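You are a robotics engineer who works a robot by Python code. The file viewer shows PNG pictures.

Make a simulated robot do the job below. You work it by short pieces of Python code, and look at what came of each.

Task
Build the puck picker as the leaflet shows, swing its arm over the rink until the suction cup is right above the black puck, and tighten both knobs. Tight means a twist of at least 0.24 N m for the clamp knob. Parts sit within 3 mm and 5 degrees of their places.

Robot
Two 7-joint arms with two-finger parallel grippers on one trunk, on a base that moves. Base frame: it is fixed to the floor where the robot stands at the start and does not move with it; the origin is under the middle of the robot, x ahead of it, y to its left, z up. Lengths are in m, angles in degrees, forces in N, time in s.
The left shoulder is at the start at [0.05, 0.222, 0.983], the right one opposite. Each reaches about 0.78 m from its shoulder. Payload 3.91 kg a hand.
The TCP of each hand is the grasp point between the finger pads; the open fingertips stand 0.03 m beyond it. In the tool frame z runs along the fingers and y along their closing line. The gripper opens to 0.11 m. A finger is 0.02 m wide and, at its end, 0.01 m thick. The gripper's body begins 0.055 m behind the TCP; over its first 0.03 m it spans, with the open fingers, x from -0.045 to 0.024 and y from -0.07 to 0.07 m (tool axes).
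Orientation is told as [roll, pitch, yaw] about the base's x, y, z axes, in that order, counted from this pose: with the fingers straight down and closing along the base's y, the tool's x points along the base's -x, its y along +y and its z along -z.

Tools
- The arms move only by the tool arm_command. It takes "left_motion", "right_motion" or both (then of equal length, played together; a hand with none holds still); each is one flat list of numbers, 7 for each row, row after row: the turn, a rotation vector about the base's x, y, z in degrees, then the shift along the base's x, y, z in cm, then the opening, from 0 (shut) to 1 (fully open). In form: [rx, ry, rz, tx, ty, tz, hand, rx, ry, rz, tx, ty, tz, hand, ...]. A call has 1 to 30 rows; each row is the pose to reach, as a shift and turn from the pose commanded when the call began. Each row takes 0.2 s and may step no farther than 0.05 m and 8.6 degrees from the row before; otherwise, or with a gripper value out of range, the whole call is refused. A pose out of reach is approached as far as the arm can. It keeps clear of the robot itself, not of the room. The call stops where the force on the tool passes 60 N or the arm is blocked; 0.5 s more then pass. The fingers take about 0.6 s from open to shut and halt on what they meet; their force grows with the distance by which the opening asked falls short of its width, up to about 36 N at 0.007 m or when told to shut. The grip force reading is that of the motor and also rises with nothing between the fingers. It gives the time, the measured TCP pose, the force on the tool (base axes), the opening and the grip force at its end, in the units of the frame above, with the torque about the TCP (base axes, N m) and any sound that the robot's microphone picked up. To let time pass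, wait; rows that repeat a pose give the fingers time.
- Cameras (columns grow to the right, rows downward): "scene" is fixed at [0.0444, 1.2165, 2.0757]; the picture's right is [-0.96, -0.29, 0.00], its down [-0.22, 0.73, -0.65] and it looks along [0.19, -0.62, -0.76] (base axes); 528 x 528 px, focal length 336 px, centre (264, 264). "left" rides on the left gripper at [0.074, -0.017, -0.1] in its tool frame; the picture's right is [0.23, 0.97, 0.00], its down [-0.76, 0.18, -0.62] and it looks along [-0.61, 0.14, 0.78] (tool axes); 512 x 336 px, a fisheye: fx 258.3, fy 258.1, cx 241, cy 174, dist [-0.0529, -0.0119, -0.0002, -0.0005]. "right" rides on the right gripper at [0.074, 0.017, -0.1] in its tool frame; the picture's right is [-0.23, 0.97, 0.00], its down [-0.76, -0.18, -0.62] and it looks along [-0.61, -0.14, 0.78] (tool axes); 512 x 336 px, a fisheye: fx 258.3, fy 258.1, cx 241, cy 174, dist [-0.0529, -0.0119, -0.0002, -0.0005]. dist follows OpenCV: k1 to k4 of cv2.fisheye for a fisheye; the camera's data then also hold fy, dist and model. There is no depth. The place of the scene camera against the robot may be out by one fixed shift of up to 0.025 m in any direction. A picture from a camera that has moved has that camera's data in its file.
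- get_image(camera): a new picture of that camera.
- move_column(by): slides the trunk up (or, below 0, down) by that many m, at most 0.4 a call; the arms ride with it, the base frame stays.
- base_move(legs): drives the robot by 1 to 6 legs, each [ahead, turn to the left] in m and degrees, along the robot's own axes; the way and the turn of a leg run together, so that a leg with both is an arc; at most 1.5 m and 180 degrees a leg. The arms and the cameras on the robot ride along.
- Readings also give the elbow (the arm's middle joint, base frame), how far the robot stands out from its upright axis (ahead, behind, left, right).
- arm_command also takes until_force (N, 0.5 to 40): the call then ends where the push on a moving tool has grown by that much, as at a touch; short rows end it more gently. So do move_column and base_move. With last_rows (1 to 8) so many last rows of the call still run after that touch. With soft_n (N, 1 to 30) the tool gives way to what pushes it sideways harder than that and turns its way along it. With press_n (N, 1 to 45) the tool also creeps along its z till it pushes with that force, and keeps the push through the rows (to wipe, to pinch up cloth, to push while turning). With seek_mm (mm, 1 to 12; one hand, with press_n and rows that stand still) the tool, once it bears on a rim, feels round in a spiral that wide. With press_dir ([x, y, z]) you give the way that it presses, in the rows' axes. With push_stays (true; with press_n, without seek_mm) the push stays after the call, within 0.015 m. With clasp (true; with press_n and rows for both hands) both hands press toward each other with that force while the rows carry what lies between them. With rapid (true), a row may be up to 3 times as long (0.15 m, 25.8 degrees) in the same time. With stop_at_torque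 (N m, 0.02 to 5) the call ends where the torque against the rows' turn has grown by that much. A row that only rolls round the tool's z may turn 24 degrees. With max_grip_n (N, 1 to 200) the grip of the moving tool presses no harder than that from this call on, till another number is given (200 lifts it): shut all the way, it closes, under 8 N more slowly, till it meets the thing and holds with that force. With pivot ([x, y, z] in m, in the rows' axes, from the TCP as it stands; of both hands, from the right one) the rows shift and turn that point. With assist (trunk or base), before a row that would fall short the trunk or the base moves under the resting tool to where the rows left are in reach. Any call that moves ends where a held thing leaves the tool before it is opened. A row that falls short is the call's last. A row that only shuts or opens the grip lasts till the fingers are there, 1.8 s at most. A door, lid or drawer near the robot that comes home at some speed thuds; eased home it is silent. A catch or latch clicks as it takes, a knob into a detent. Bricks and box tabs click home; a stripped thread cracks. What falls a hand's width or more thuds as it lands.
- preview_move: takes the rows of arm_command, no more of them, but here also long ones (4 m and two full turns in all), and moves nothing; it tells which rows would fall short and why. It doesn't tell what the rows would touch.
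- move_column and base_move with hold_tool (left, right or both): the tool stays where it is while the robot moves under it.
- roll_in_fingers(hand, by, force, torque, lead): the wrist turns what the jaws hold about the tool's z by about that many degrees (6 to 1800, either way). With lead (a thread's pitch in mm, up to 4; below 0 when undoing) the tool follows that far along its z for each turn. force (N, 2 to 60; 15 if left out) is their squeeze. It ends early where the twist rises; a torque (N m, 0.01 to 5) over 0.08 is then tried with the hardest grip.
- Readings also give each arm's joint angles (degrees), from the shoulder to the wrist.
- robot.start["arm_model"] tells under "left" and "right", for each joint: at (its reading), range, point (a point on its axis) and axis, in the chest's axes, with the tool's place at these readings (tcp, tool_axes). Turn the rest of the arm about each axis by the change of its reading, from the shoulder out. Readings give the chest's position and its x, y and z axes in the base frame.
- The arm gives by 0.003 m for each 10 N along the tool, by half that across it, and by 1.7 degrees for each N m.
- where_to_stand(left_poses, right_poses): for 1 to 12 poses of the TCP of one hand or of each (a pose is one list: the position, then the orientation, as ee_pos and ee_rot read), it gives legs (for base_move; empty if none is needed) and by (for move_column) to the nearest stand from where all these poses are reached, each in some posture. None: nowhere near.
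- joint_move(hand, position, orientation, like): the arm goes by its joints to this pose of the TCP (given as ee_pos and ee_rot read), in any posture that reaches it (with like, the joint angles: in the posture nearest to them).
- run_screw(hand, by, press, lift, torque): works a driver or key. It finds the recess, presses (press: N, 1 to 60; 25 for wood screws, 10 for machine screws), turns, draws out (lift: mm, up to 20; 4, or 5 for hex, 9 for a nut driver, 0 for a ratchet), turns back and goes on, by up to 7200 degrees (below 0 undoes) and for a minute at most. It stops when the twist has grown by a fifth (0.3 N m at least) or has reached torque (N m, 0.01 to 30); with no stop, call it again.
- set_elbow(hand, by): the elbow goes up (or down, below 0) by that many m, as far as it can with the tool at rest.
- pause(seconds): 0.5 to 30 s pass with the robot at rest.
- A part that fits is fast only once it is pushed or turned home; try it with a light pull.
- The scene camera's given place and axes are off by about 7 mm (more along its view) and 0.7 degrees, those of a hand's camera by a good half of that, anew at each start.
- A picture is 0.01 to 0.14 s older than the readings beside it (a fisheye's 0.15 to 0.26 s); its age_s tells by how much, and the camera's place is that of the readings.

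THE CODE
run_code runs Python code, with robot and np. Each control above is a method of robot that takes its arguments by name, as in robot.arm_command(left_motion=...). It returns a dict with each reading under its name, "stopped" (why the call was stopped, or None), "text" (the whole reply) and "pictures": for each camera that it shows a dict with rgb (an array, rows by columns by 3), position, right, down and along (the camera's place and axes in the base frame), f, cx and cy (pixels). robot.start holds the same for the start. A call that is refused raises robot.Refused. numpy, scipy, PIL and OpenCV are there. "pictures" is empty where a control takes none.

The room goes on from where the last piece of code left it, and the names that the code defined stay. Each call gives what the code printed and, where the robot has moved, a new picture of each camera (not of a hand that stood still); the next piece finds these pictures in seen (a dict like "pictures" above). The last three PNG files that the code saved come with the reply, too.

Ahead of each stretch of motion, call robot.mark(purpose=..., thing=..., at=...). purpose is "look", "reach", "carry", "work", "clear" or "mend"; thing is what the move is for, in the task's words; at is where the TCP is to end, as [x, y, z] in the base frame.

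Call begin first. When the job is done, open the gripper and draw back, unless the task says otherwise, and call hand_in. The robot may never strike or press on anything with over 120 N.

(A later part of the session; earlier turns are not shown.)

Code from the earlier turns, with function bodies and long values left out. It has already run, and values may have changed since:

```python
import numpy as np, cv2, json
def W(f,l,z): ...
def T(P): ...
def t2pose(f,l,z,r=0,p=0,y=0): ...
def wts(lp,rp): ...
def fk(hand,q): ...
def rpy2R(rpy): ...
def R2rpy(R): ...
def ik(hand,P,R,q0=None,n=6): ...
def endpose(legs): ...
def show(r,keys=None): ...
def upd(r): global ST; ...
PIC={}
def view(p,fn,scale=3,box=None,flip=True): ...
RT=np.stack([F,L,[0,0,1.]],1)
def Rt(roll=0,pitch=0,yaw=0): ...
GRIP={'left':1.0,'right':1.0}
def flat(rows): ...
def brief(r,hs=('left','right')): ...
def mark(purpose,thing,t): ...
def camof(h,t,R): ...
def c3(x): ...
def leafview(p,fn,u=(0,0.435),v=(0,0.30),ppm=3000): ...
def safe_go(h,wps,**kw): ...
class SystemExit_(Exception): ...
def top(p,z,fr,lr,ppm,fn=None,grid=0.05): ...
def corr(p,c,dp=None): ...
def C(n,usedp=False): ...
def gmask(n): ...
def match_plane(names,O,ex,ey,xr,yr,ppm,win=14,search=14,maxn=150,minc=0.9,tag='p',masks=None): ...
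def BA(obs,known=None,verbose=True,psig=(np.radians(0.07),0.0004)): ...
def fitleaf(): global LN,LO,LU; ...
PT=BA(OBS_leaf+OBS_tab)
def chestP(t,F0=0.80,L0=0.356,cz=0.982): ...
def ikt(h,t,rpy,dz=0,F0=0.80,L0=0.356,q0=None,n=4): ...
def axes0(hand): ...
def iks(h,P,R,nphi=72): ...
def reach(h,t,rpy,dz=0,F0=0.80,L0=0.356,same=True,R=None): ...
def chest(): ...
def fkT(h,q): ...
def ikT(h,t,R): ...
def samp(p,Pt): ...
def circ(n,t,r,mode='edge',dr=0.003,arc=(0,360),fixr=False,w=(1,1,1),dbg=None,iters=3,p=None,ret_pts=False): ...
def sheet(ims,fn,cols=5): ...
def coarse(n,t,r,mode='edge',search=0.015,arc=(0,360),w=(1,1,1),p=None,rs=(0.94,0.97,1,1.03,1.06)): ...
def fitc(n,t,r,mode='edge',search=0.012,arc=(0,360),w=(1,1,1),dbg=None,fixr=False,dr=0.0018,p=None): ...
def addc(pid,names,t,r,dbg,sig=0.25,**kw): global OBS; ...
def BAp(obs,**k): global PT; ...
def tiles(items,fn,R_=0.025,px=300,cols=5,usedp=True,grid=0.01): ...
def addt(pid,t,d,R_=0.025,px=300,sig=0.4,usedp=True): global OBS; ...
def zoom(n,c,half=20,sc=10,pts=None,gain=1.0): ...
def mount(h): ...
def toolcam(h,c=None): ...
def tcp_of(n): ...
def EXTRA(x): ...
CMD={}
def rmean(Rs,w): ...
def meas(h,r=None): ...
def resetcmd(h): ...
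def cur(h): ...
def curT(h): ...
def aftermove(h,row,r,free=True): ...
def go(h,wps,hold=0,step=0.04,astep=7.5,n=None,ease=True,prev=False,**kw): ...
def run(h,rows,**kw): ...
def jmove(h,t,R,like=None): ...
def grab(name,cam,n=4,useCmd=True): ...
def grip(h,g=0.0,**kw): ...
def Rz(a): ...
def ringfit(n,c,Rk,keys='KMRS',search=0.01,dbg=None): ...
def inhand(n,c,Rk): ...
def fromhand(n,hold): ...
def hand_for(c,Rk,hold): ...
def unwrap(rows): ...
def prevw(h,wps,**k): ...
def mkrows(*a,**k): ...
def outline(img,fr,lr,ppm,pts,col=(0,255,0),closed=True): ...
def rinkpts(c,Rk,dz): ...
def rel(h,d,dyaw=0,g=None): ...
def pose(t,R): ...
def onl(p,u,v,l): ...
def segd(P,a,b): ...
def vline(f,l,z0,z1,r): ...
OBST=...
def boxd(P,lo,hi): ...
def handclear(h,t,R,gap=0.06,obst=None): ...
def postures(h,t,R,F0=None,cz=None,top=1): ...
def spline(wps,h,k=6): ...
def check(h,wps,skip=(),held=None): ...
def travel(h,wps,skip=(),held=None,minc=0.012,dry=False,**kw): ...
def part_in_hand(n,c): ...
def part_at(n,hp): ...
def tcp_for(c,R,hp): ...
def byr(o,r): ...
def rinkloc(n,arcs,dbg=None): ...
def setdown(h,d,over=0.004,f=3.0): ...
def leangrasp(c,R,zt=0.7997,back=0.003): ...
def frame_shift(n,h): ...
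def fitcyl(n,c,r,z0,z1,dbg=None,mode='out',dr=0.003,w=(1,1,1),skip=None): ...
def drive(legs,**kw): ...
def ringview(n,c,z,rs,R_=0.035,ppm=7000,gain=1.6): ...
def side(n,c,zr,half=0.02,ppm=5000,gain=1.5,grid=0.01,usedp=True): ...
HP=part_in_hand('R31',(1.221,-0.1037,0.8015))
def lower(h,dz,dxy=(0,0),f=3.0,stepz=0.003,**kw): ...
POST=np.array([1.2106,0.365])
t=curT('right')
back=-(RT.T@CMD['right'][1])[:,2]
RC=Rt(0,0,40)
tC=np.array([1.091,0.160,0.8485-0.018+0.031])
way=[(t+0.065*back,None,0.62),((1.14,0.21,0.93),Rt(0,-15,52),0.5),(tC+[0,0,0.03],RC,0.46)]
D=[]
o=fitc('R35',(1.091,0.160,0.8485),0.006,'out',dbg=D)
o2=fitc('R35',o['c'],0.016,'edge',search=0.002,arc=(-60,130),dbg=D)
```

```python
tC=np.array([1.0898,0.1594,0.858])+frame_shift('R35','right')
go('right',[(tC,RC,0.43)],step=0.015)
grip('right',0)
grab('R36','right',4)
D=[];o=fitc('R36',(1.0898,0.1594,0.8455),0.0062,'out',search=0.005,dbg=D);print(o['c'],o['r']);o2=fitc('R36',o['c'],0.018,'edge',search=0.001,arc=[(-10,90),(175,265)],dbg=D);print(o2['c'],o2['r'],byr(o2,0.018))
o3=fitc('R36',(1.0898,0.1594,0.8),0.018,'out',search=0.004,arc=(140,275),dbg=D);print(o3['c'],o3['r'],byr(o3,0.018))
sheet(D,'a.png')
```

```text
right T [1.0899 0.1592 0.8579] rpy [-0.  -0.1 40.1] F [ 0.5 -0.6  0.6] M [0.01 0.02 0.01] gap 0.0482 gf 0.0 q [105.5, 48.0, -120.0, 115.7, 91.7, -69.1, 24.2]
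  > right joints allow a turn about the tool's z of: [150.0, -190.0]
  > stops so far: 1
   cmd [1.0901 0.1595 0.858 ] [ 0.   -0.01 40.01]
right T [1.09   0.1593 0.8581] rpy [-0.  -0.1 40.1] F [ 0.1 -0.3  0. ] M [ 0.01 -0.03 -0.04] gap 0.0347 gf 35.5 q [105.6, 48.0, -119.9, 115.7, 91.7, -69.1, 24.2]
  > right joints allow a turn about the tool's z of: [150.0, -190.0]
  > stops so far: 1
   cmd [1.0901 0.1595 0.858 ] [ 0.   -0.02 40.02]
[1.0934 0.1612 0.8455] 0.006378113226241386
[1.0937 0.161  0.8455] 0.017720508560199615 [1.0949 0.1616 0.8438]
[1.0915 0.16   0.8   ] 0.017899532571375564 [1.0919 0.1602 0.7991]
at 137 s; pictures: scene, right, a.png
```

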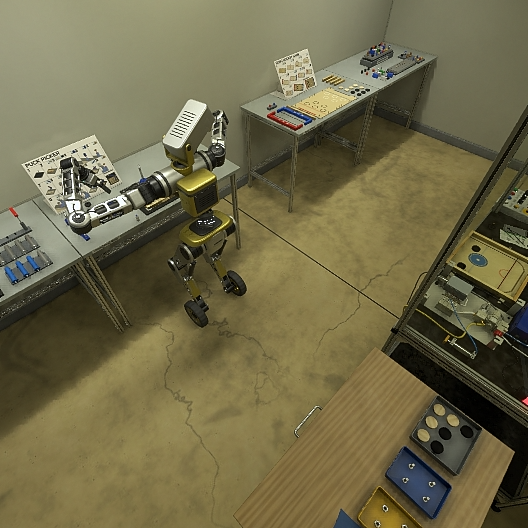

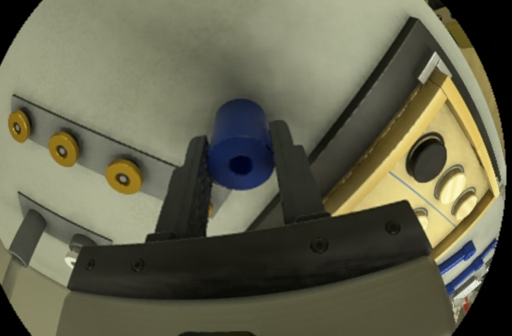

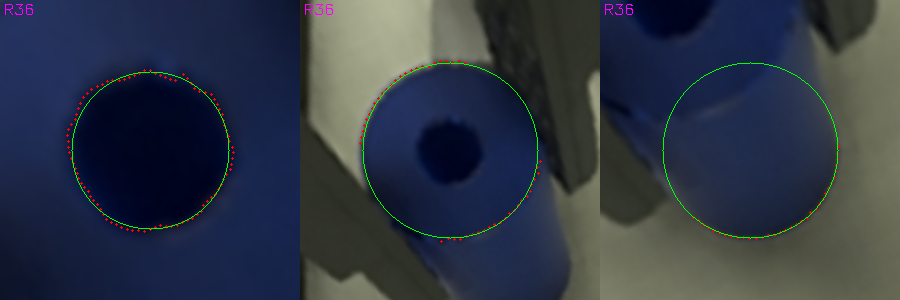

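```python
HP=part_in_hand('R36',(1.091,0.1597,0.800));print(HP)
OBST.pop('col')
tp=tcp_for(np.r_[POST,0.951],RC,HP)
mark('carry','blue column',tp-[0,0,0.112])
travel('right',[(curT('right')+[0,0,0.08],None,0),((1.165,0.29,1.03),None,0),(tp+[0,0,0.02],None,0),(tp,None,0)],skip=('post',),held=(0.02,0.06))
grab('R37','right',5);grab('L14','left',5)
sheet([side('R37',POST,(0.80,1.03),0.04,4500),side('L14',POST,(0.80,1.03),0.04,4500),top(C('R37'),0.811,(1.15,1.27),(0.30,0.43),4500,grid=0.02)],'a.png'); print(part_at('R37',HP))
```

```text
[-0.0007 -0.0002  0.058 ]
clearance {}
right T [1.2104 0.365  1.0077] rpy [ 0.1 -0.1 40.1] F [-0.4 -0.1 -0.1] M [ 0.03  0.03 -0.02] gap 0.0347 gf 35.8 q [110.2, 2.8, -105.4, 61.8, 114.5, -87.5, 15.2]
  > right joints allow a turn about the tool's z of: [170.0, -190.0]
  > stops so far: 1
   cmd [1.2101 0.3649 1.0089] [ 0.02 -0.02 40.02]
[1.2113 0.3656 0.9506]
at 139 s; pictures: scene, right, a.png
```

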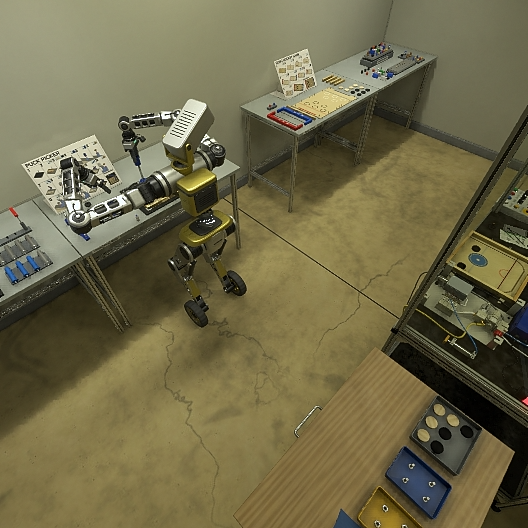

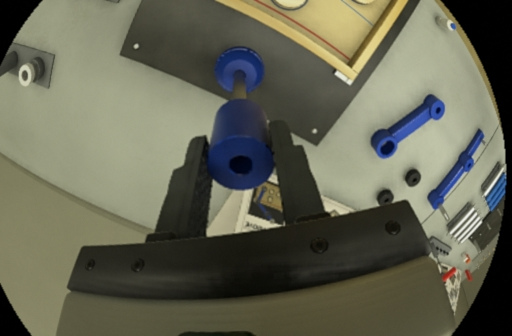

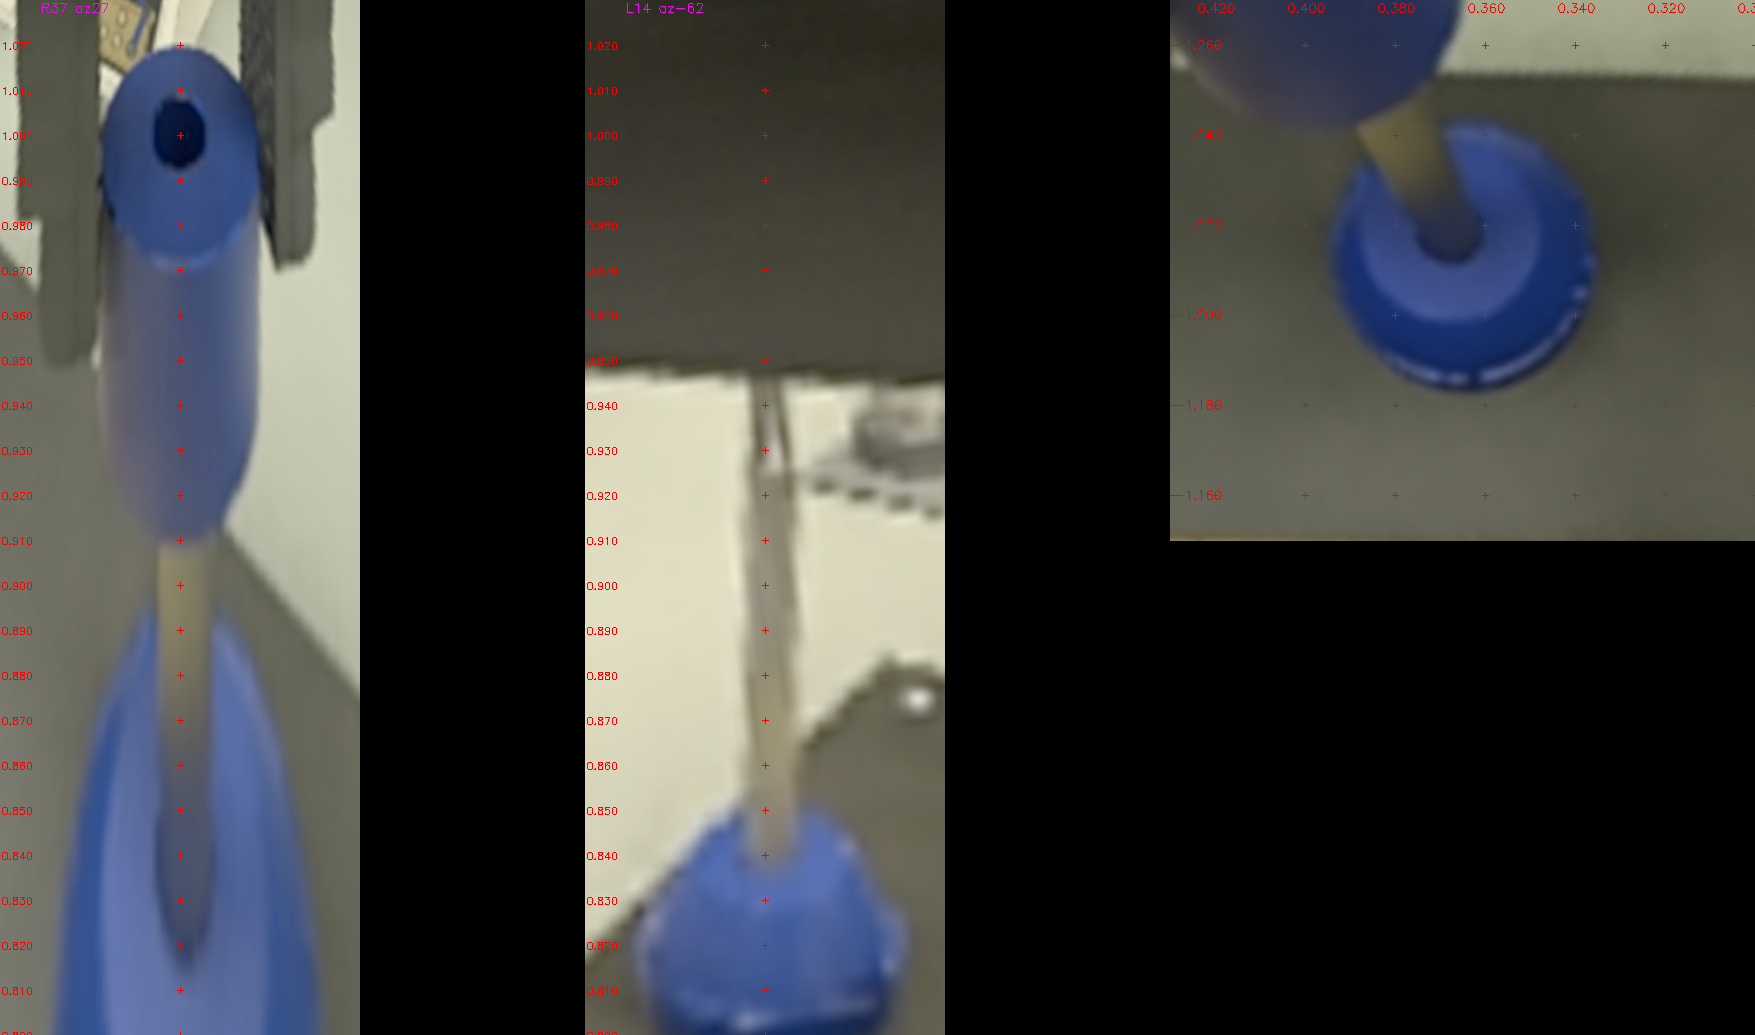

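```python
def postloc(n,dbg=None):
    p=C(n);cam=T(p['position']);az=np.degrees(np.arctan2(POST[1]-cam[1],POST[0]-cam[0]))
    a=fitc(n,np.r_[POST,0.839],0.018,'in',search=0.004,arc=(az+70,az+290),dbg=dbg)
    b=fitc(n,np.r_[POST,0.816],0.0285,'in',w=(-1,-0.3,1.3),search=0.004,arc=(az+50,az+310),dbg=dbg)
    print('  foot top',a['c'],a['r'].round(4),'rim',b['c'],b['r'].round(4)); return a['c'][:2]
D=[];pp=postloc('R37',D);sheet(D,'a.png')
d=pp-part_at('R37',HP)[:2];print(d)
```

```text
foot top [1.211  0.3642 0.839 ] 0.0179 rim [1.2118 0.3641 0.816 ] 0.0288
[-0.0003 -0.0014]
at 139 s; pictures: a.png
```

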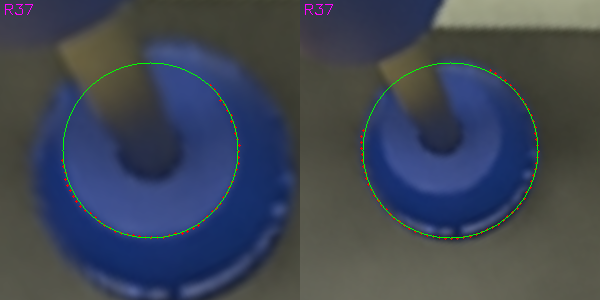

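```python
lower('right',0.04,(0.0,-0.0013),f=5)
grab('R38','right',4);grab('L15','left',4);print(part_at('R38',HP))
sheet([side('R38',POST,(0.84,1.0),0.04,5000),side('L15',POST,(0.84,1.0),0.04,5000)],'a.png')
```

```text
right T [1.2103 0.3641 0.9692] rpy [ 0.3  0.  40.1] F [-2.1  1.5  0.6] M [0.05 0.04 0.03] gap 0.0347 gf 35.9 q [106.4, 3.8, -106.4, 64.4, 111.7, -83.8, 16.5]
  > right joints allow a turn about the tool's z of: [170.0, -190.0]
  > stops so far: 1
   cmd [1.2101 0.3637 0.969 ] [ 0.06 -0.03 40.04]
[1.2107 0.3646 0.9116]
at 143 s; pictures: scene, right, a.png
```

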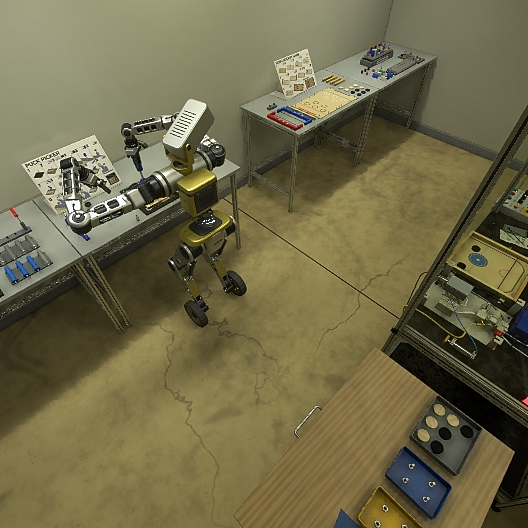

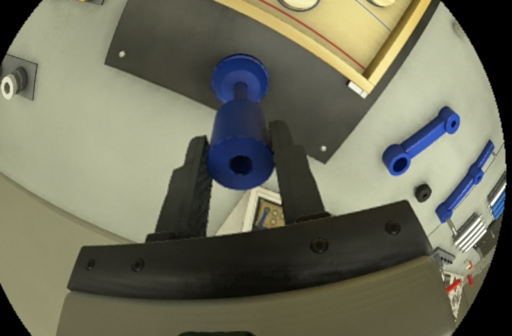

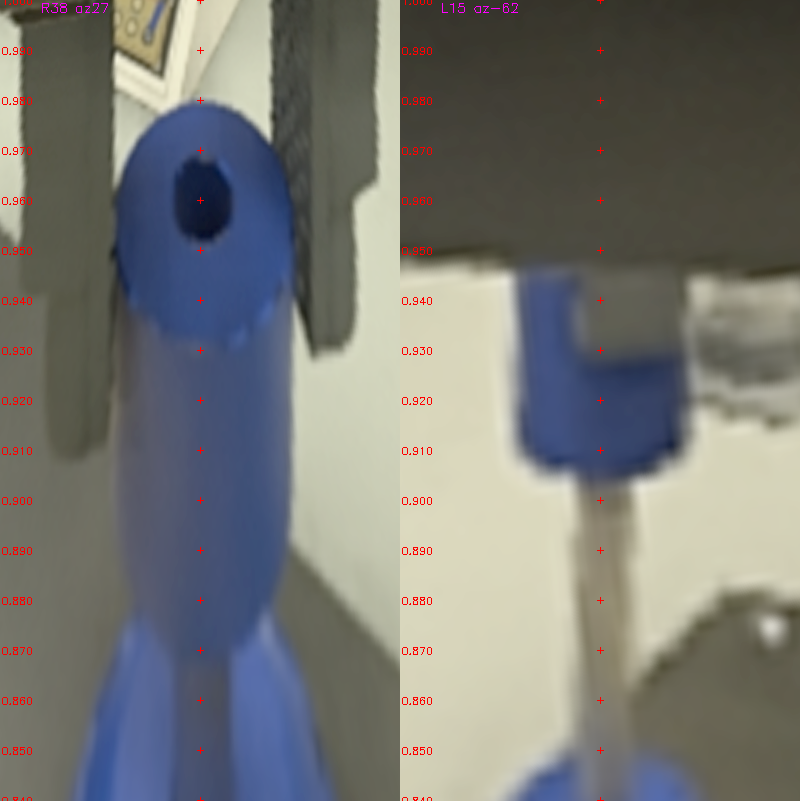

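```python
lower('right',0.077,(-0.0004,0.0003),f=7,stepz=0.005)
grab('R39','right',4);grab('L16','left',4);print(part_at('R39',HP))
sheet([side('L16',POST,(0.79,0.96),0.04,5000),side('R30',PT['w3'],(0.785,0.835),0.03,9000),side('R31',PT['w3'],(0.785,0.835),0.03,9000)],'a.png')
```

```text
STOPPED: stopped in row 16 (right hand): the force on the tool changed by as much as was asked; the commanded pose now lies on the row's line, as far along as the tool got
right T [1.2099 0.3645 0.8991] rpy [ 0.  -0.2 40.2] F [-0.9 -0.7  0.8] M [-0.   -0.01  0.01] gap 0.0346 gf 35.7 q [100.7, 3.1, -111.2, 65.8, 108.7, -76.1, 17.8]
  > right joints allow a turn about the tool's z of: [160.0, -190.0]
  > stops so far: 1
  > stopped in row 16 (right hand): the force on the tool changed by as much as was asked; the commanded pose now lies on the row's line, as far along as the tool got
   cmd [1.21  0.365 0.9  ] [-0.02 -0.1  40.18]
[1.2107 0.3651 0.842 ]
at 146 s; pictures: scene, right, a.png
```

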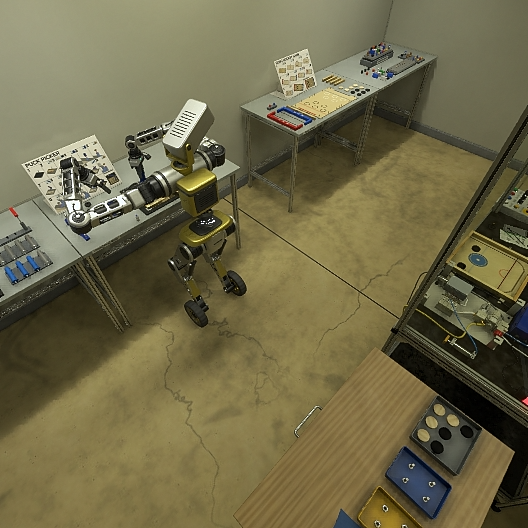

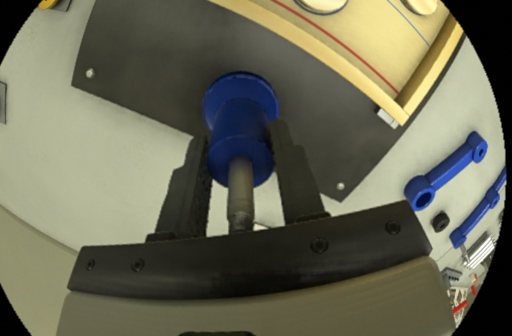

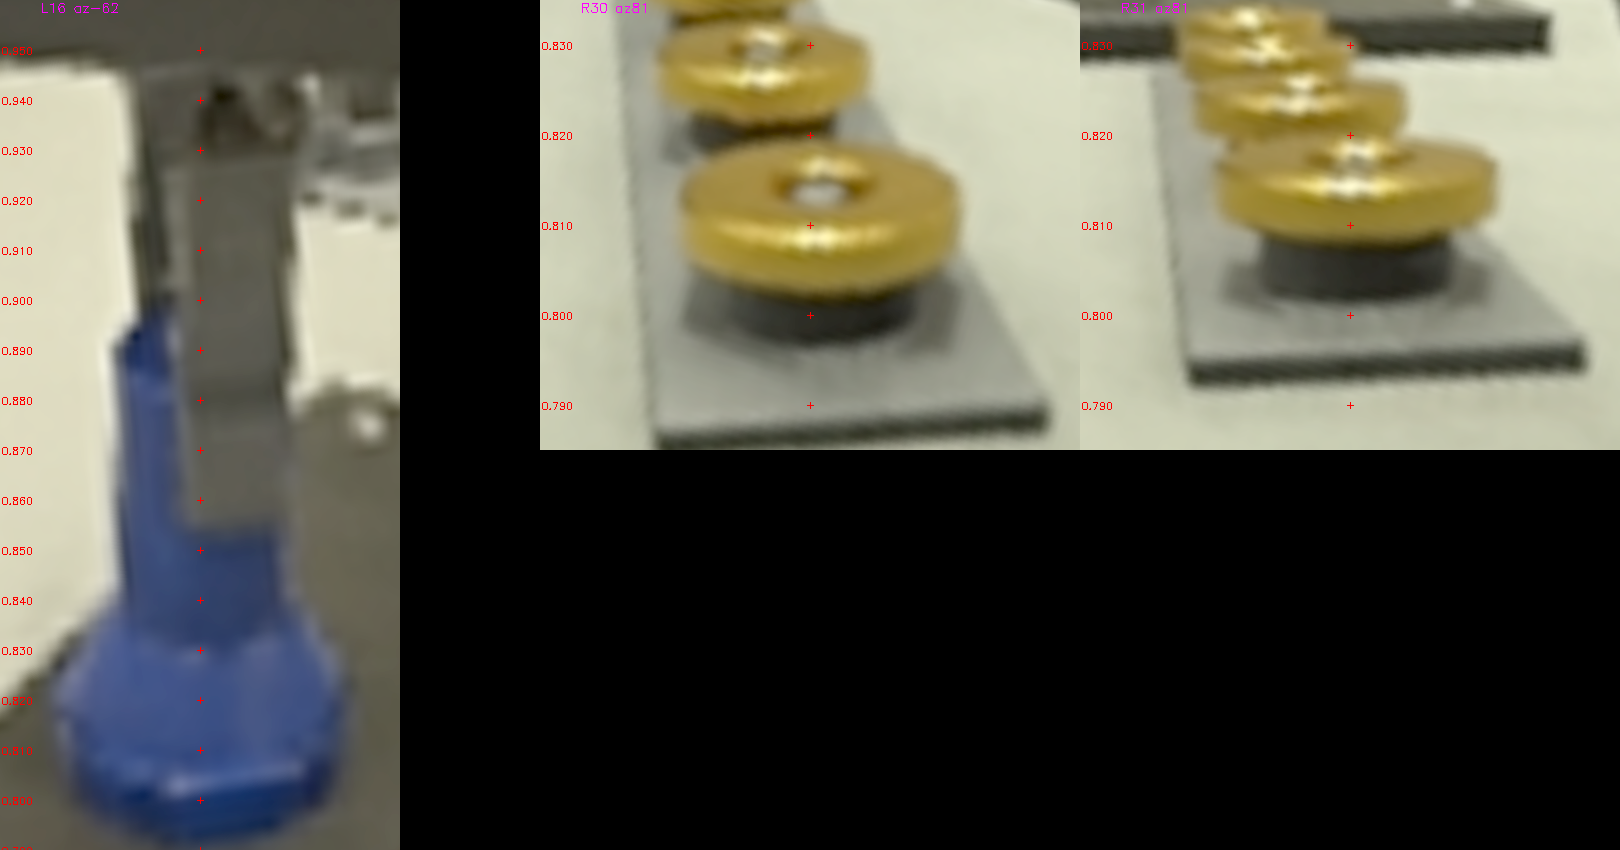

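```python
OBST['stack']=np.vstack([vline(*POST,0.80,0.874,0.0175),vline(*POST,0.79,0.80,0.028)])
t=curT('right'); xh=(RT.T@CMD['right'][1])[:,0]
mark('clear','blue column',t+[0,0,0.05]+0.04*xh)
grip('right',0.43)
WASH=[np.array([1.168,0.1558]),np.array([1.1657,0.0955]),np.array([1.164,0.0355]),np.array([1.1628,-0.0245])]
tw=np.r_[WASH[0],0.8395]
mark('reach','washer',tw)
way=[(t+[0,0,0.04]+0.015*xh,None,0.43),(t+[0,0,0.05]+0.06*xh,None,0.42),(tw+[0,0.01,0.07],RC,0.42),(tw+[0,0,0.015],RC,0.42)]
travel('right',way,minc=0.003)
grab('R40','right',4)
def washer(n,c,z=0.8148,dbg=None,arc=(0,360),search=0.005):
    o=fitc(n,np.r_[c[:2],z],0.0155,'in',w=(1,0.3,-1.3),search=search,arc=arc,dbg=dbg);print('  washer',o['c'],o['r'].round(5));return o
D=[];o=washer('R40',WASH[0],dbg=D);sheet(D,'a.png')
```

```text
right T [1.2098 0.3645 0.899 ] rpy [ 0.  -0.2 40.2] F [ 0.1 -0.8 -0.5] M [0.   0.   0.05] gap 0.0478 gf 0.0 q [100.7, 3.1, -111.2, 65.8, 108.7, -76.1, 17.8]
  > right joints allow a turn about the tool's z of: [160.0, -190.0]
  > stops so far: 1
   cmd [1.2098 0.3645 0.8999] [ 0.03 -0.05 40.09]
clearance {'post': ('fing', 0.018, [1.21, 0.36, 0.91]), 'stack': ('fing', 0.007, [1.21, 0.36, 0.91])}
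right T [1.1691 0.1535 0.8541] rpy [ 0.2  0.1 40.2] F [ 0.9  0.7 -0.8] M [ 0.   -0.02  0.  ] gap 0.0458 gf 0.0 q [102.1, 40.3, -117.8, 95.5, 98.0, -69.4, 10.9]
  > right joints allow a turn about the tool's z of: [160.0, -180.0]
  > stops so far: 1
   cmd [1.1681 0.1555 0.8544] [ 0.04  0.01 40.04]
  washer [1.1687 0.1561 0.8148] 0.01585
at 149 s; pictures: scene, right, a.png
```

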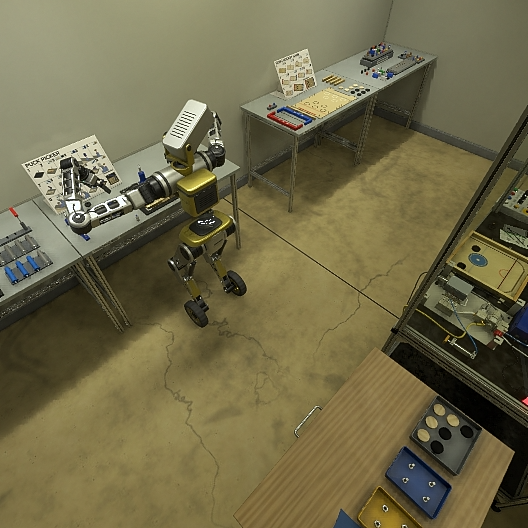

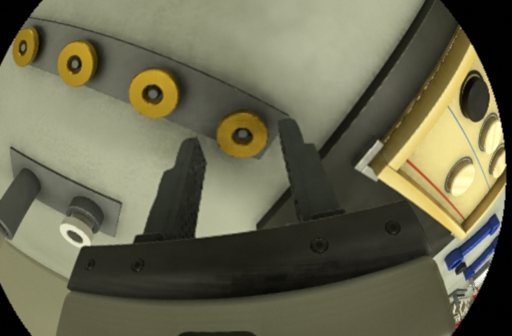

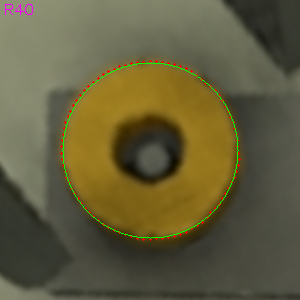

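```python
cs=[washer('R40',WASH[i])['c'] for i in range(4)]; sp=np.linalg.norm(cs[0]-cs[2])/2; cam=T(C('R40')['position']); print(sp,cam+(cs[0]-cam)*0.06/sp)
c0=cam+(cs[0]-cam)*0.06/sp
tw=np.r_[c0[:2],c0[2]-0.005+0.030]+frame_shift('R40','right');print(tw)
go('right',[(tw,RC,0.36)],n=3)
grip('right',0)
grab('R41','right',4)
D=[];o=washer('R41',c0,c0[2],D,arc=[(-10,90),(175,265)]);cs=[washer('R41',WASH[i],c0[2])['c'] for i in (1,2)];print(np.linalg.norm(o['c']-cs[1])/2)
sheet(D,'a.png')
```

```text
washer [1.1687 0.1561 0.8148] 0.01585
  washer [1.1662 0.0958 0.8148] 0.01573
  washer [1.1653 0.0357 0.8148] 0.01563
  washer [ 1.164  -0.0243  0.8148] 0.01578
0.06021018076652629 [1.1685 0.1559 0.8153]
[1.1682 0.1567 0.8405]
right T [1.1678 0.1552 0.8393] rpy [ 0.2  0.1 40.1] F [-0.1  1.1  0.8] M [ 0.02  0.03 -0.04] gap 0.0396 gf 0.1 q [100.3, 39.7, -118.1, 94.9, 96.8, -68.0, 11.3]
  > right joints allow a turn about the tool's z of: [160.0, -180.0]
  > stops so far: 1
   cmd [1.1682 0.1564 0.8404] [ 0.04  0.01 40.02]
right T [1.1677 0.1554 0.8392] rpy [ 0.2  0.1 40.1] F [-0.6 -0.5 -0.1] M [-0.01  0.    0.01] gap 0.0306 gf 36.0 q [100.3, 39.7, -118.1, 94.9, 96.7, -68.0, 11.3]
  > right joints allow a turn about the tool's z of: [160.0, -180.0]
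  > stops so far: 1
   cmd [1.1682 0.1563 0.8403] [ 0.06  0.02 40.03]
  washer [1.1689 0.1559 0.8153] 0.01606
  washer [1.1659 0.0958 0.8153] 0.01579
  washer [1.1649 0.0354 0.8153] 0.01567
0.06027881205746502
at 151 s; pictures: scene, right, a.png
```

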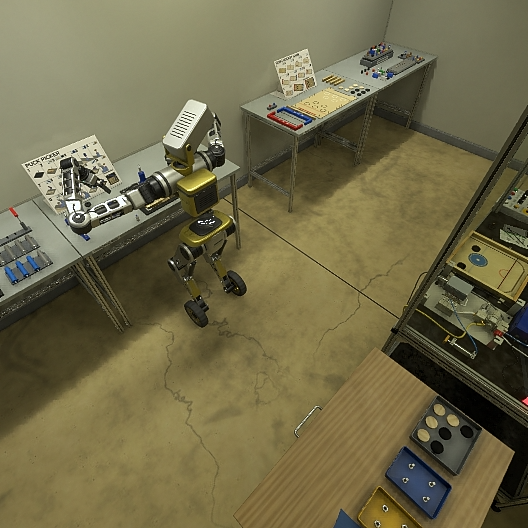

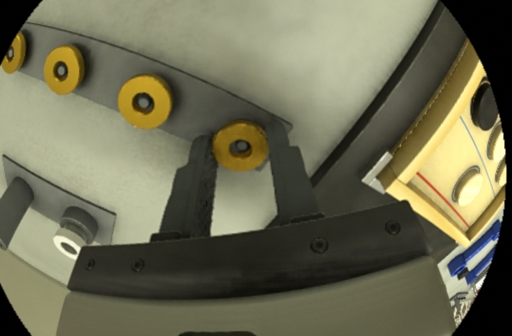

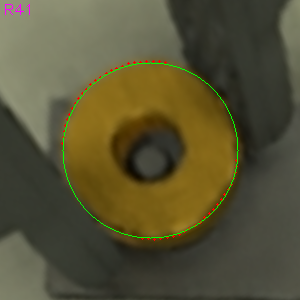

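```python
cam=T(C('R41')['position']); cw=cam+(o['c']-cam)*0.06/0.06028
HW=part_in_hand('R41',cw);print(HW)   # centre of the washer's upper outline
tp=tcp_for(np.r_[POST,0.957],RC,HW)
mark('carry','washer',tp-[0,0,0.061])
travel('right',[(curT('right')+[0,0,0.06],None,0),((1.195,0.30,0.995),None,0),(tp+[0,0,0.016],None,0),(tp,None,0)],skip=('post',),held=(0.016,0.031))
grab('R42','right',5)
D=[];pk=part_at('R42',HW);o=washer('R42',pk,pk[2],D,arc=[(-10,90),(175,265)],search=0.002);print(pk)
cam=T(C('R42')['position']);az=np.degrees(np.arctan2(POST[1]-cam[1],POST[0]-cam[0]))
a=fitc('R42',np.r_[POST,0.8905],0.017,'in',search=0.004,arc=(az+95,az+265),dbg=D);print(a['c'],a['r'])
b=fitc('R42',np.r_[POST,0.8135],0.0285,'in',w=(-1,-0.3,1.3),search=0.004,arc=(az+95,az+265),dbg=D);print(b['c'],b['r'])
D.append(side('R42',POST,(0.84,0.99),0.04,5000));sheet(D,'a.png')
```

```text
[-0.0003 -0.0003  0.0241]
clearance {}
right T [1.2092 0.3645 0.98  ] rpy [ 0.2  0.1 40.1] F [-0.1 -0.9 -1.1] M [0.01 0.02 0.03] gap 0.0306 gf 35.8 q [107.2, 3.6, -105.7, 64.0, 112.1, -85.0, 16.5]
  > right joints allow a turn about the tool's z of: [170.0, -190.0]
  > stops so far: 1
   cmd [1.2101 0.365  0.981 ] [ 0.09  0.03 40.04]
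  washer [1.2093 0.3645 0.9563] 0.01654
[1.2102 0.3648 0.9563]
[1.212  0.3656 0.8905] 0.0189454143368756
[1.2126 0.3657 0.8135] 0.029431076161628152
at 153 s; pictures: scene, right, a.png
```

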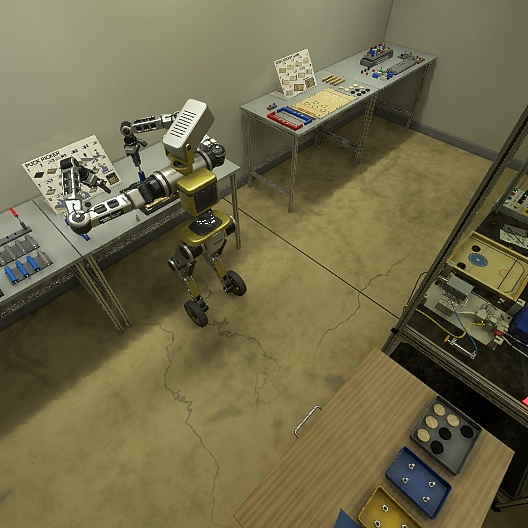

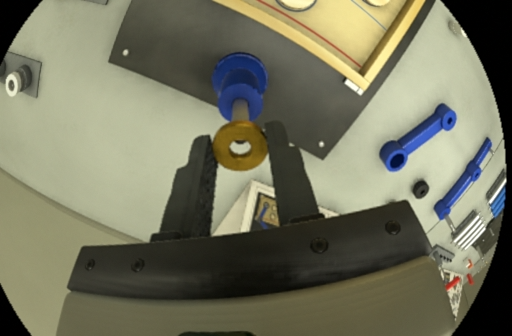

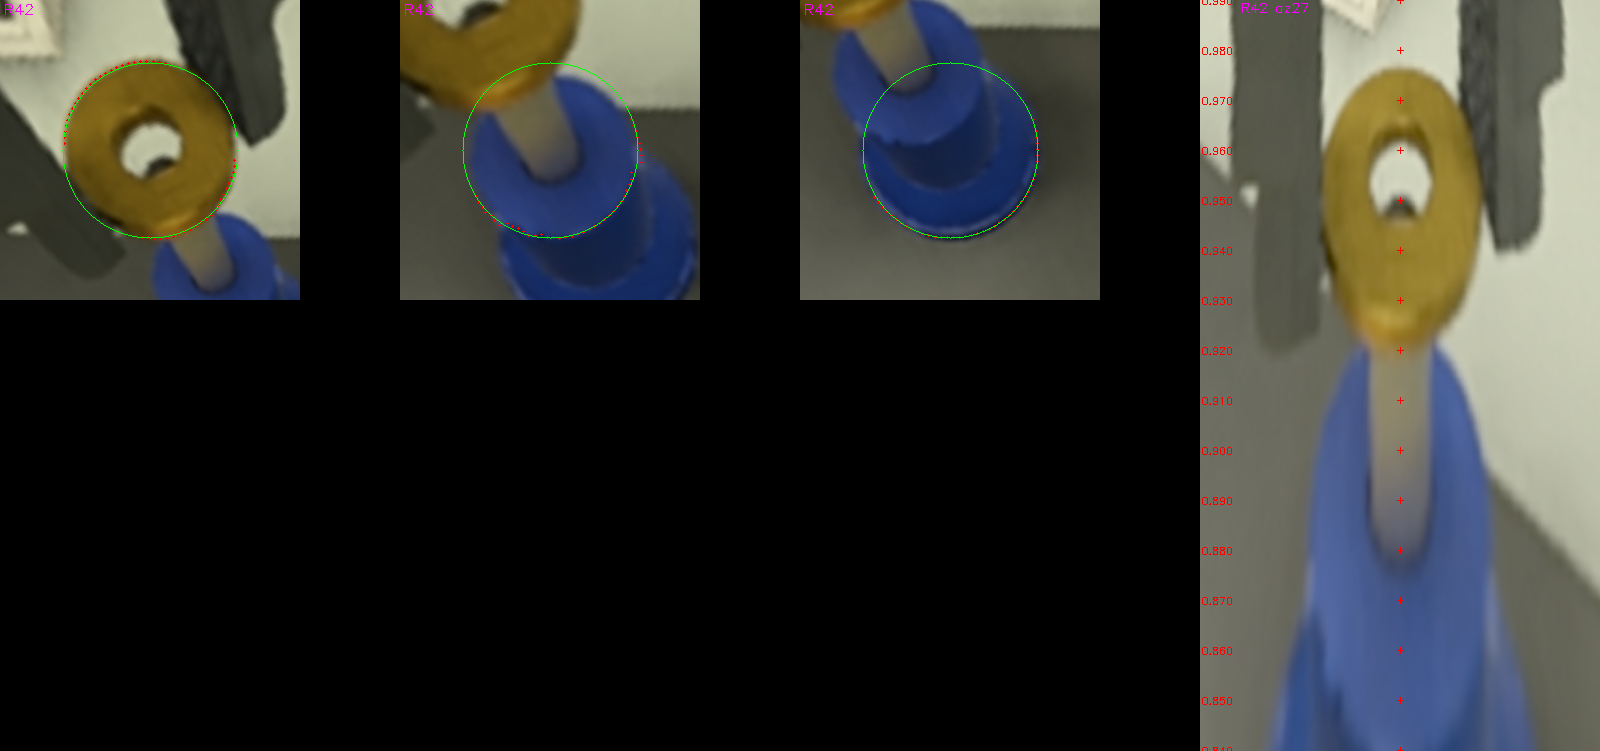

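```python
lower('right',0.065,(0.0008,0.0003),f=5,stepz=0.004)
grab('R43','right',3);print(part_at('R43',HW))
```

```text
STOPPED: stopped in row 17 (right hand): the force on the tool changed by as much as was asked; the commanded pose now lies on the row's line, as far along as the tool got
right T [1.2103 0.3648 0.9223] rpy [ 0.2  0.1 40.1] F [ 0.4 -0.7  0.8] M [-0.03 -0.03  0.02] gap 0.0306 gf 36.0 q [102.1, 3.4, -109.0, 65.2, 109.1, -78.9, 17.4]
  > right joints allow a turn about the tool's z of: [160.0, -190.0]
  > stops so far: 1
  > stopped in row 17 (right hand): the force on the tool changed by as much as was asked; the commanded pose now lies on the row's line, as far along as the tool got
   cmd [1.2104 0.3655 0.9229] [ 0.16  0.04 40.14]
[1.2108 0.3654 0.8988]
at 157 s; pictures: scene, right
```

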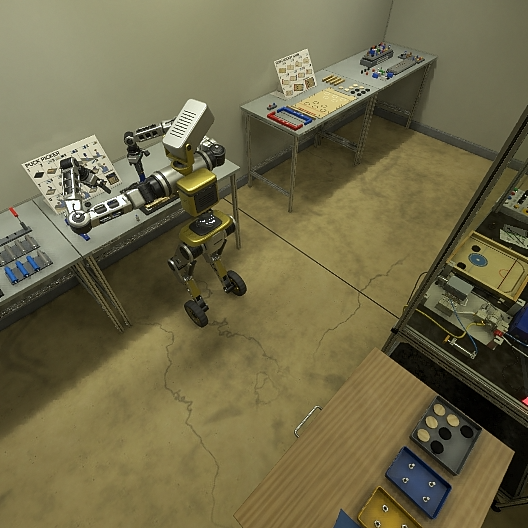

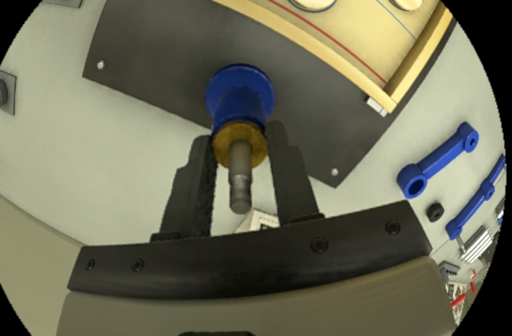

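```python
def travel2(wl,wr,skipl=(),skipr=(),heldl=None,heldr=None,minc=0.004,dry=False,**kw):
    a=spline(wl,'left');b=spline(wr,'right')
    if min(check('left',a,skipl,heldl),check('right',b,skipr,heldr))<minc and not dry: raise SystemExit_('clearance')
    n=max(len(mkrows('left',a,0.042,7.8)),len(mkrows('right',b,0.042,7.8)))
    ra=mkrows('left',a,0.042,7.8,n);rb=mkrows('right',b,0.042,7.8,n)
    t=robot.preview_move(left_motion=flat(ra),right_motion=flat(rb))['text']
    if dry: print(n,t); return
    if 'every row is in reach' not in t: print('NOT RUN',t); raise SystemExit_('reach')
    r=upd(robot.arm_command(left_motion=flat(ra),right_motion=flat(rb),**kw)); GRIP['left']=ra[-1][6];GRIP['right']=rb[-1][6]; brief(r)
    aftermove('left',ra[-1],r);aftermove('right',rb[-1],r); return r
OBST['stack']=np.vstack([vline(*POST,0.80,0.881,0.0175),vline(*POST,0.79,0.80,0.028)])
t=curT('right'); xh=(RT.T@CMD['right'][1])[:,0]
mark('clear','washer',t+[0,0,0.05]+0.04*xh)
grip('right',0.42)
RU=Rt(0,0,0); tU=np.array([1.145,0.825,0.836])
RW_=Rt(0,0,10); tWt=np.array([1.072,-0.108,0.845])
wr=[(t+[0,0,0.04]+0.015*xh,None,0.42),(t+[0,0,0.05]+0.06*xh,None,0.45),((1.08,-0.06,0.95),RW_,0.5),(tWt+[0,0,0.05],RW_,0.5)]
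wl=[((1.11,0.80,1.0),Rt(0,-5,-15),0.5),(tU+[0,0,0.085],RU,0.45)]
mark('reach','upper arm',tU)
travel2(wl,wr,skipr=('cw',))
grab('L17','left',5);grab('R44','right',4)
view(PIC['L17'],'b.png',3,(0,0,512,240),True)
top(C('L17'),0.824,(0.98,1.28),(0.72,0.92),3500,'a.png',0.02);
```

```text
right T [1.2102 0.3647 0.9222] rpy [ 0.2  0.1 40.1] F [0.2 0.3 0. ] M [ 0.   -0.03 -0.01] gap 0.0467 gf 0.0 q [102.1, 3.4, -109.0, 65.3, 109.1, -78.9, 17.4]
  > right joints allow a turn about the tool's z of: [160.0, -190.0]
  > stops so far: 1
   cmd [1.2106 0.3654 0.9229] [ 0.11  0.04 40.08]
clearance {}
clearance {'post': ('fing', 0.017, [1.21, 0.36, 0.93]), 'stack': ('fing', 0.014, [1.21, 0.36, 0.93])}
left T [1.1444 0.8244 0.9221] rpy [-0.1  0.2 -0.2] F [0.  0.6 0.5] M [-0.01 -0.02 -0.04] gap 0.0502 gf 0.0 q [56.6, 68.5, -43.2, 84.0, 76.6, -103.7, 9.2]
right T [ 1.0727 -0.1075  0.8931] rpy [-0.1  0.  10.1] F [ 1.2 -0.3  0.7] M [ 0.   -0.01 -0.01] gap 0.0545 gf 0.0 q [114.1, 85.0, -119.5, 100.4, 90.9, -84.3, 4.3]
  > left joints allow a turn about the tool's z of: [180.0, -160.0]
  > right joints allow a turn about the tool's z of: [160.0, -170.0]
  > stops so far: 1
at 161 s; pictures: scene, right, left, b.png, a.png
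```

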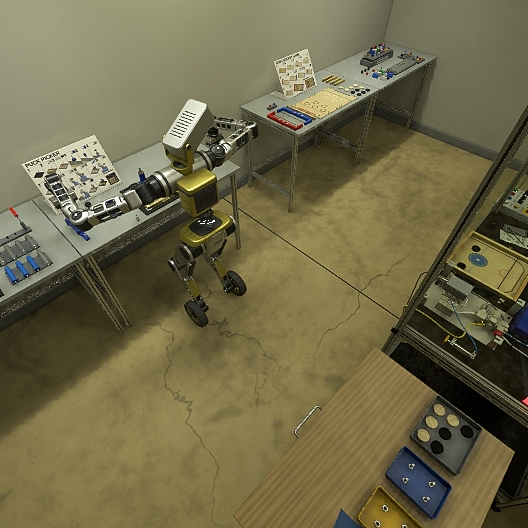

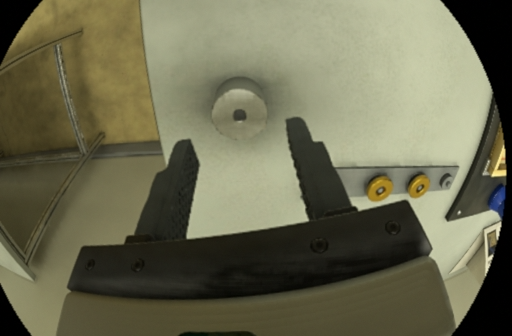

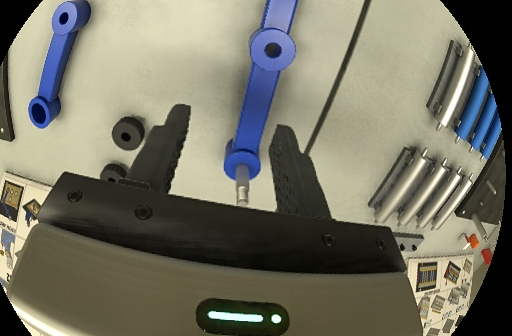

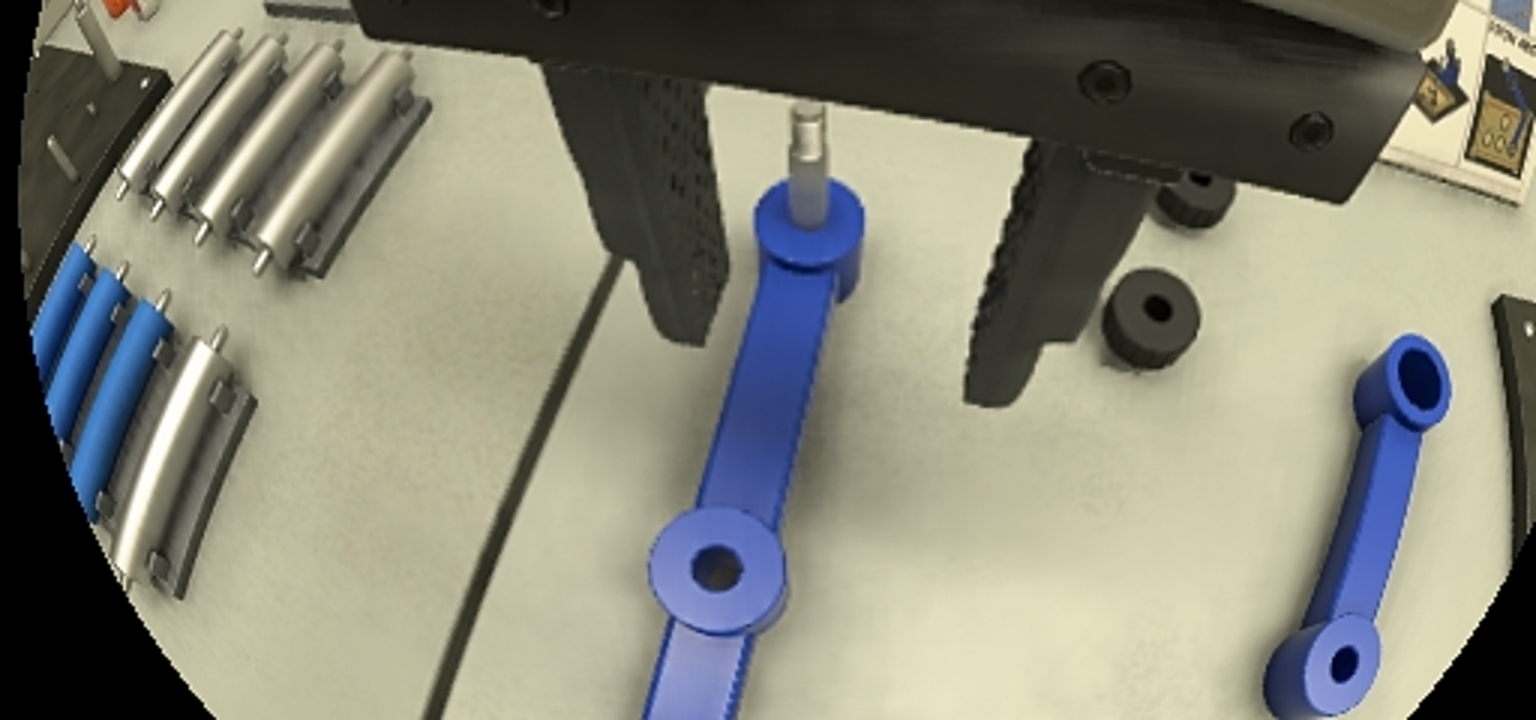

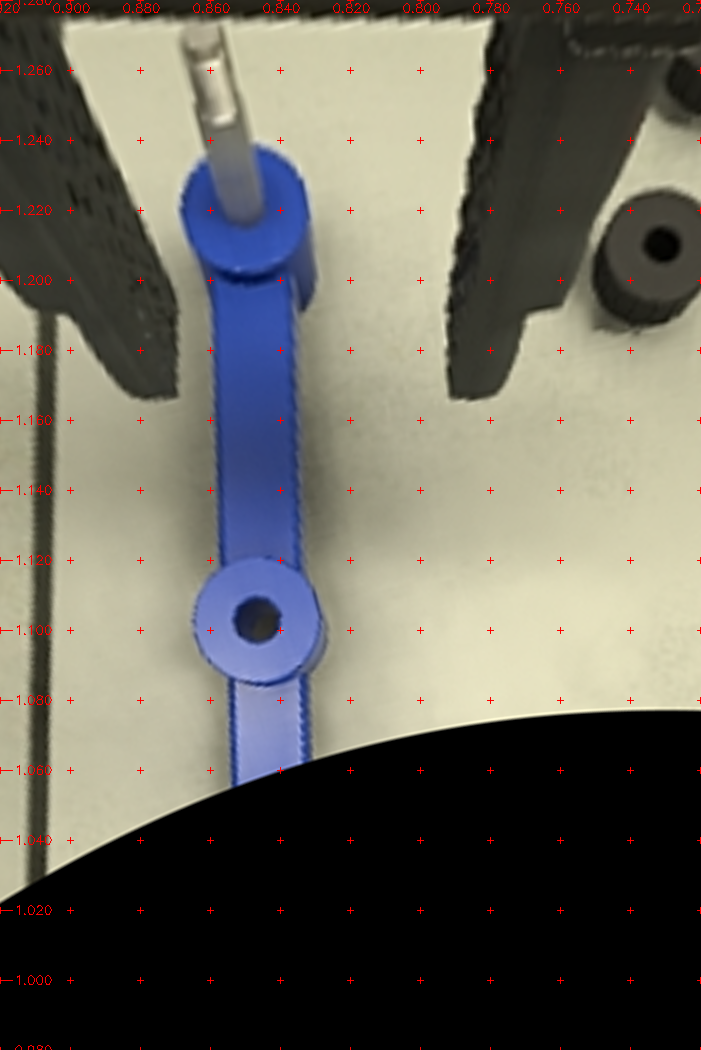

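```python
D=[]
addc('uhub',['L17','L0'],(1.103,0.846,0.824),0.0063,D,mode='out',search=0.012)
addc('fhub',['L17','L0','L10','R6','R39','R43','R37'],(1.088,0.645,0.824),0.0063,D,mode='out',search=0.012)
addc('fring',['L17','L0','L10','L6','R39','R43','R37'],(1.196,0.598,0.824),0.0128,D,mode='out',search=0.008)
addc('k1',['L17','L0','L10','L6','R37'],(1.21,0.729,0.818),0.0045,D,mode='out',search=0.007)
addc('k2',['L0','L10','L6','L4'],(1.276,0.705,0.818),0.0045,D,mode='out',search=0.007)
sheet([cv2.resize(d,(200,200)) for d in D],'a.png',7)
```

```text
uhub L17 [1.1029 0.8466 0.824 ] r 0.0068 res 0.0001
uhub L0 [1.1    0.8469 0.824 ] r 0.0056 res 0.0001
fhub L17 [1.0902 0.6517 0.824 ] r 0.0064 res 0.0001
fhub L0 [1.0881 0.649  0.824 ] r 0.0062 res 0.0001
fhub L10 [1.0889 0.651  0.824 ] r 0.0062 res 0.0001
fhub R6 [1.0876 0.6511 0.824 ] r 0.0059 res 0.0001
fhub R39 [1.0893 0.6497 0.824 ] r 0.0053 res 0.0001
fhub R43 [1.0892 0.6508 0.824 ] r 0.0056 res 0.0001
fhub R37 [1.0922 0.6426 0.824 ] r 0.0055 res 0.0001
fring L17 [1.1971 0.6042 0.824 ] r 0.0143 res 0.0004
fring L0 [1.1951 0.6071 0.824 ] r 0.0134 res 0.0002
fring L10 [1.1973 0.6038 0.824 ] r 0.0140 res 0.0002
fring L6 [1.1907 0.608  0.824 ] r 0.0131 res 0.0001
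fring R39 [1.1962 0.6079 0.824 ] r 0.0126 res 0.0001
fring R43 [1.1962 0.6081 0.824 ] r 0.0127 res 0.0001
fring R37 [1.197 0.602 0.824] r 0.0126 res 0.0001
k1 L17 [1.2142 0.7285 0.818 ] r 0.0053 res 0.0002
k1 L0 [1.2112 0.725  0.818 ] r 0.0052 res 0.0001
k1 L10 [1.213  0.7279 0.818 ] r 0.0054 res 0.0001
k1 L6 [1.2169 0.7345 0.818 ] r 0.0042 res 0.0004
k1 R37 [1.2137 0.7308 0.818 ] r 0.0043 res 0.0002
k2 L0 [1.2766 0.7033 0.818 ] r 0.0044 res 0.0001
k2 L10 [1.2777 0.7065 0.818 ] r 0.0052 res 0.0001
k2 L6 [1.2713 0.7057 0.818 ] r 0.0053 res 0.0001
k2 L4 [1.2786 0.7046 0.818 ] r 0.0053 res 0.0002
at 161 s; pictures: a.png
```

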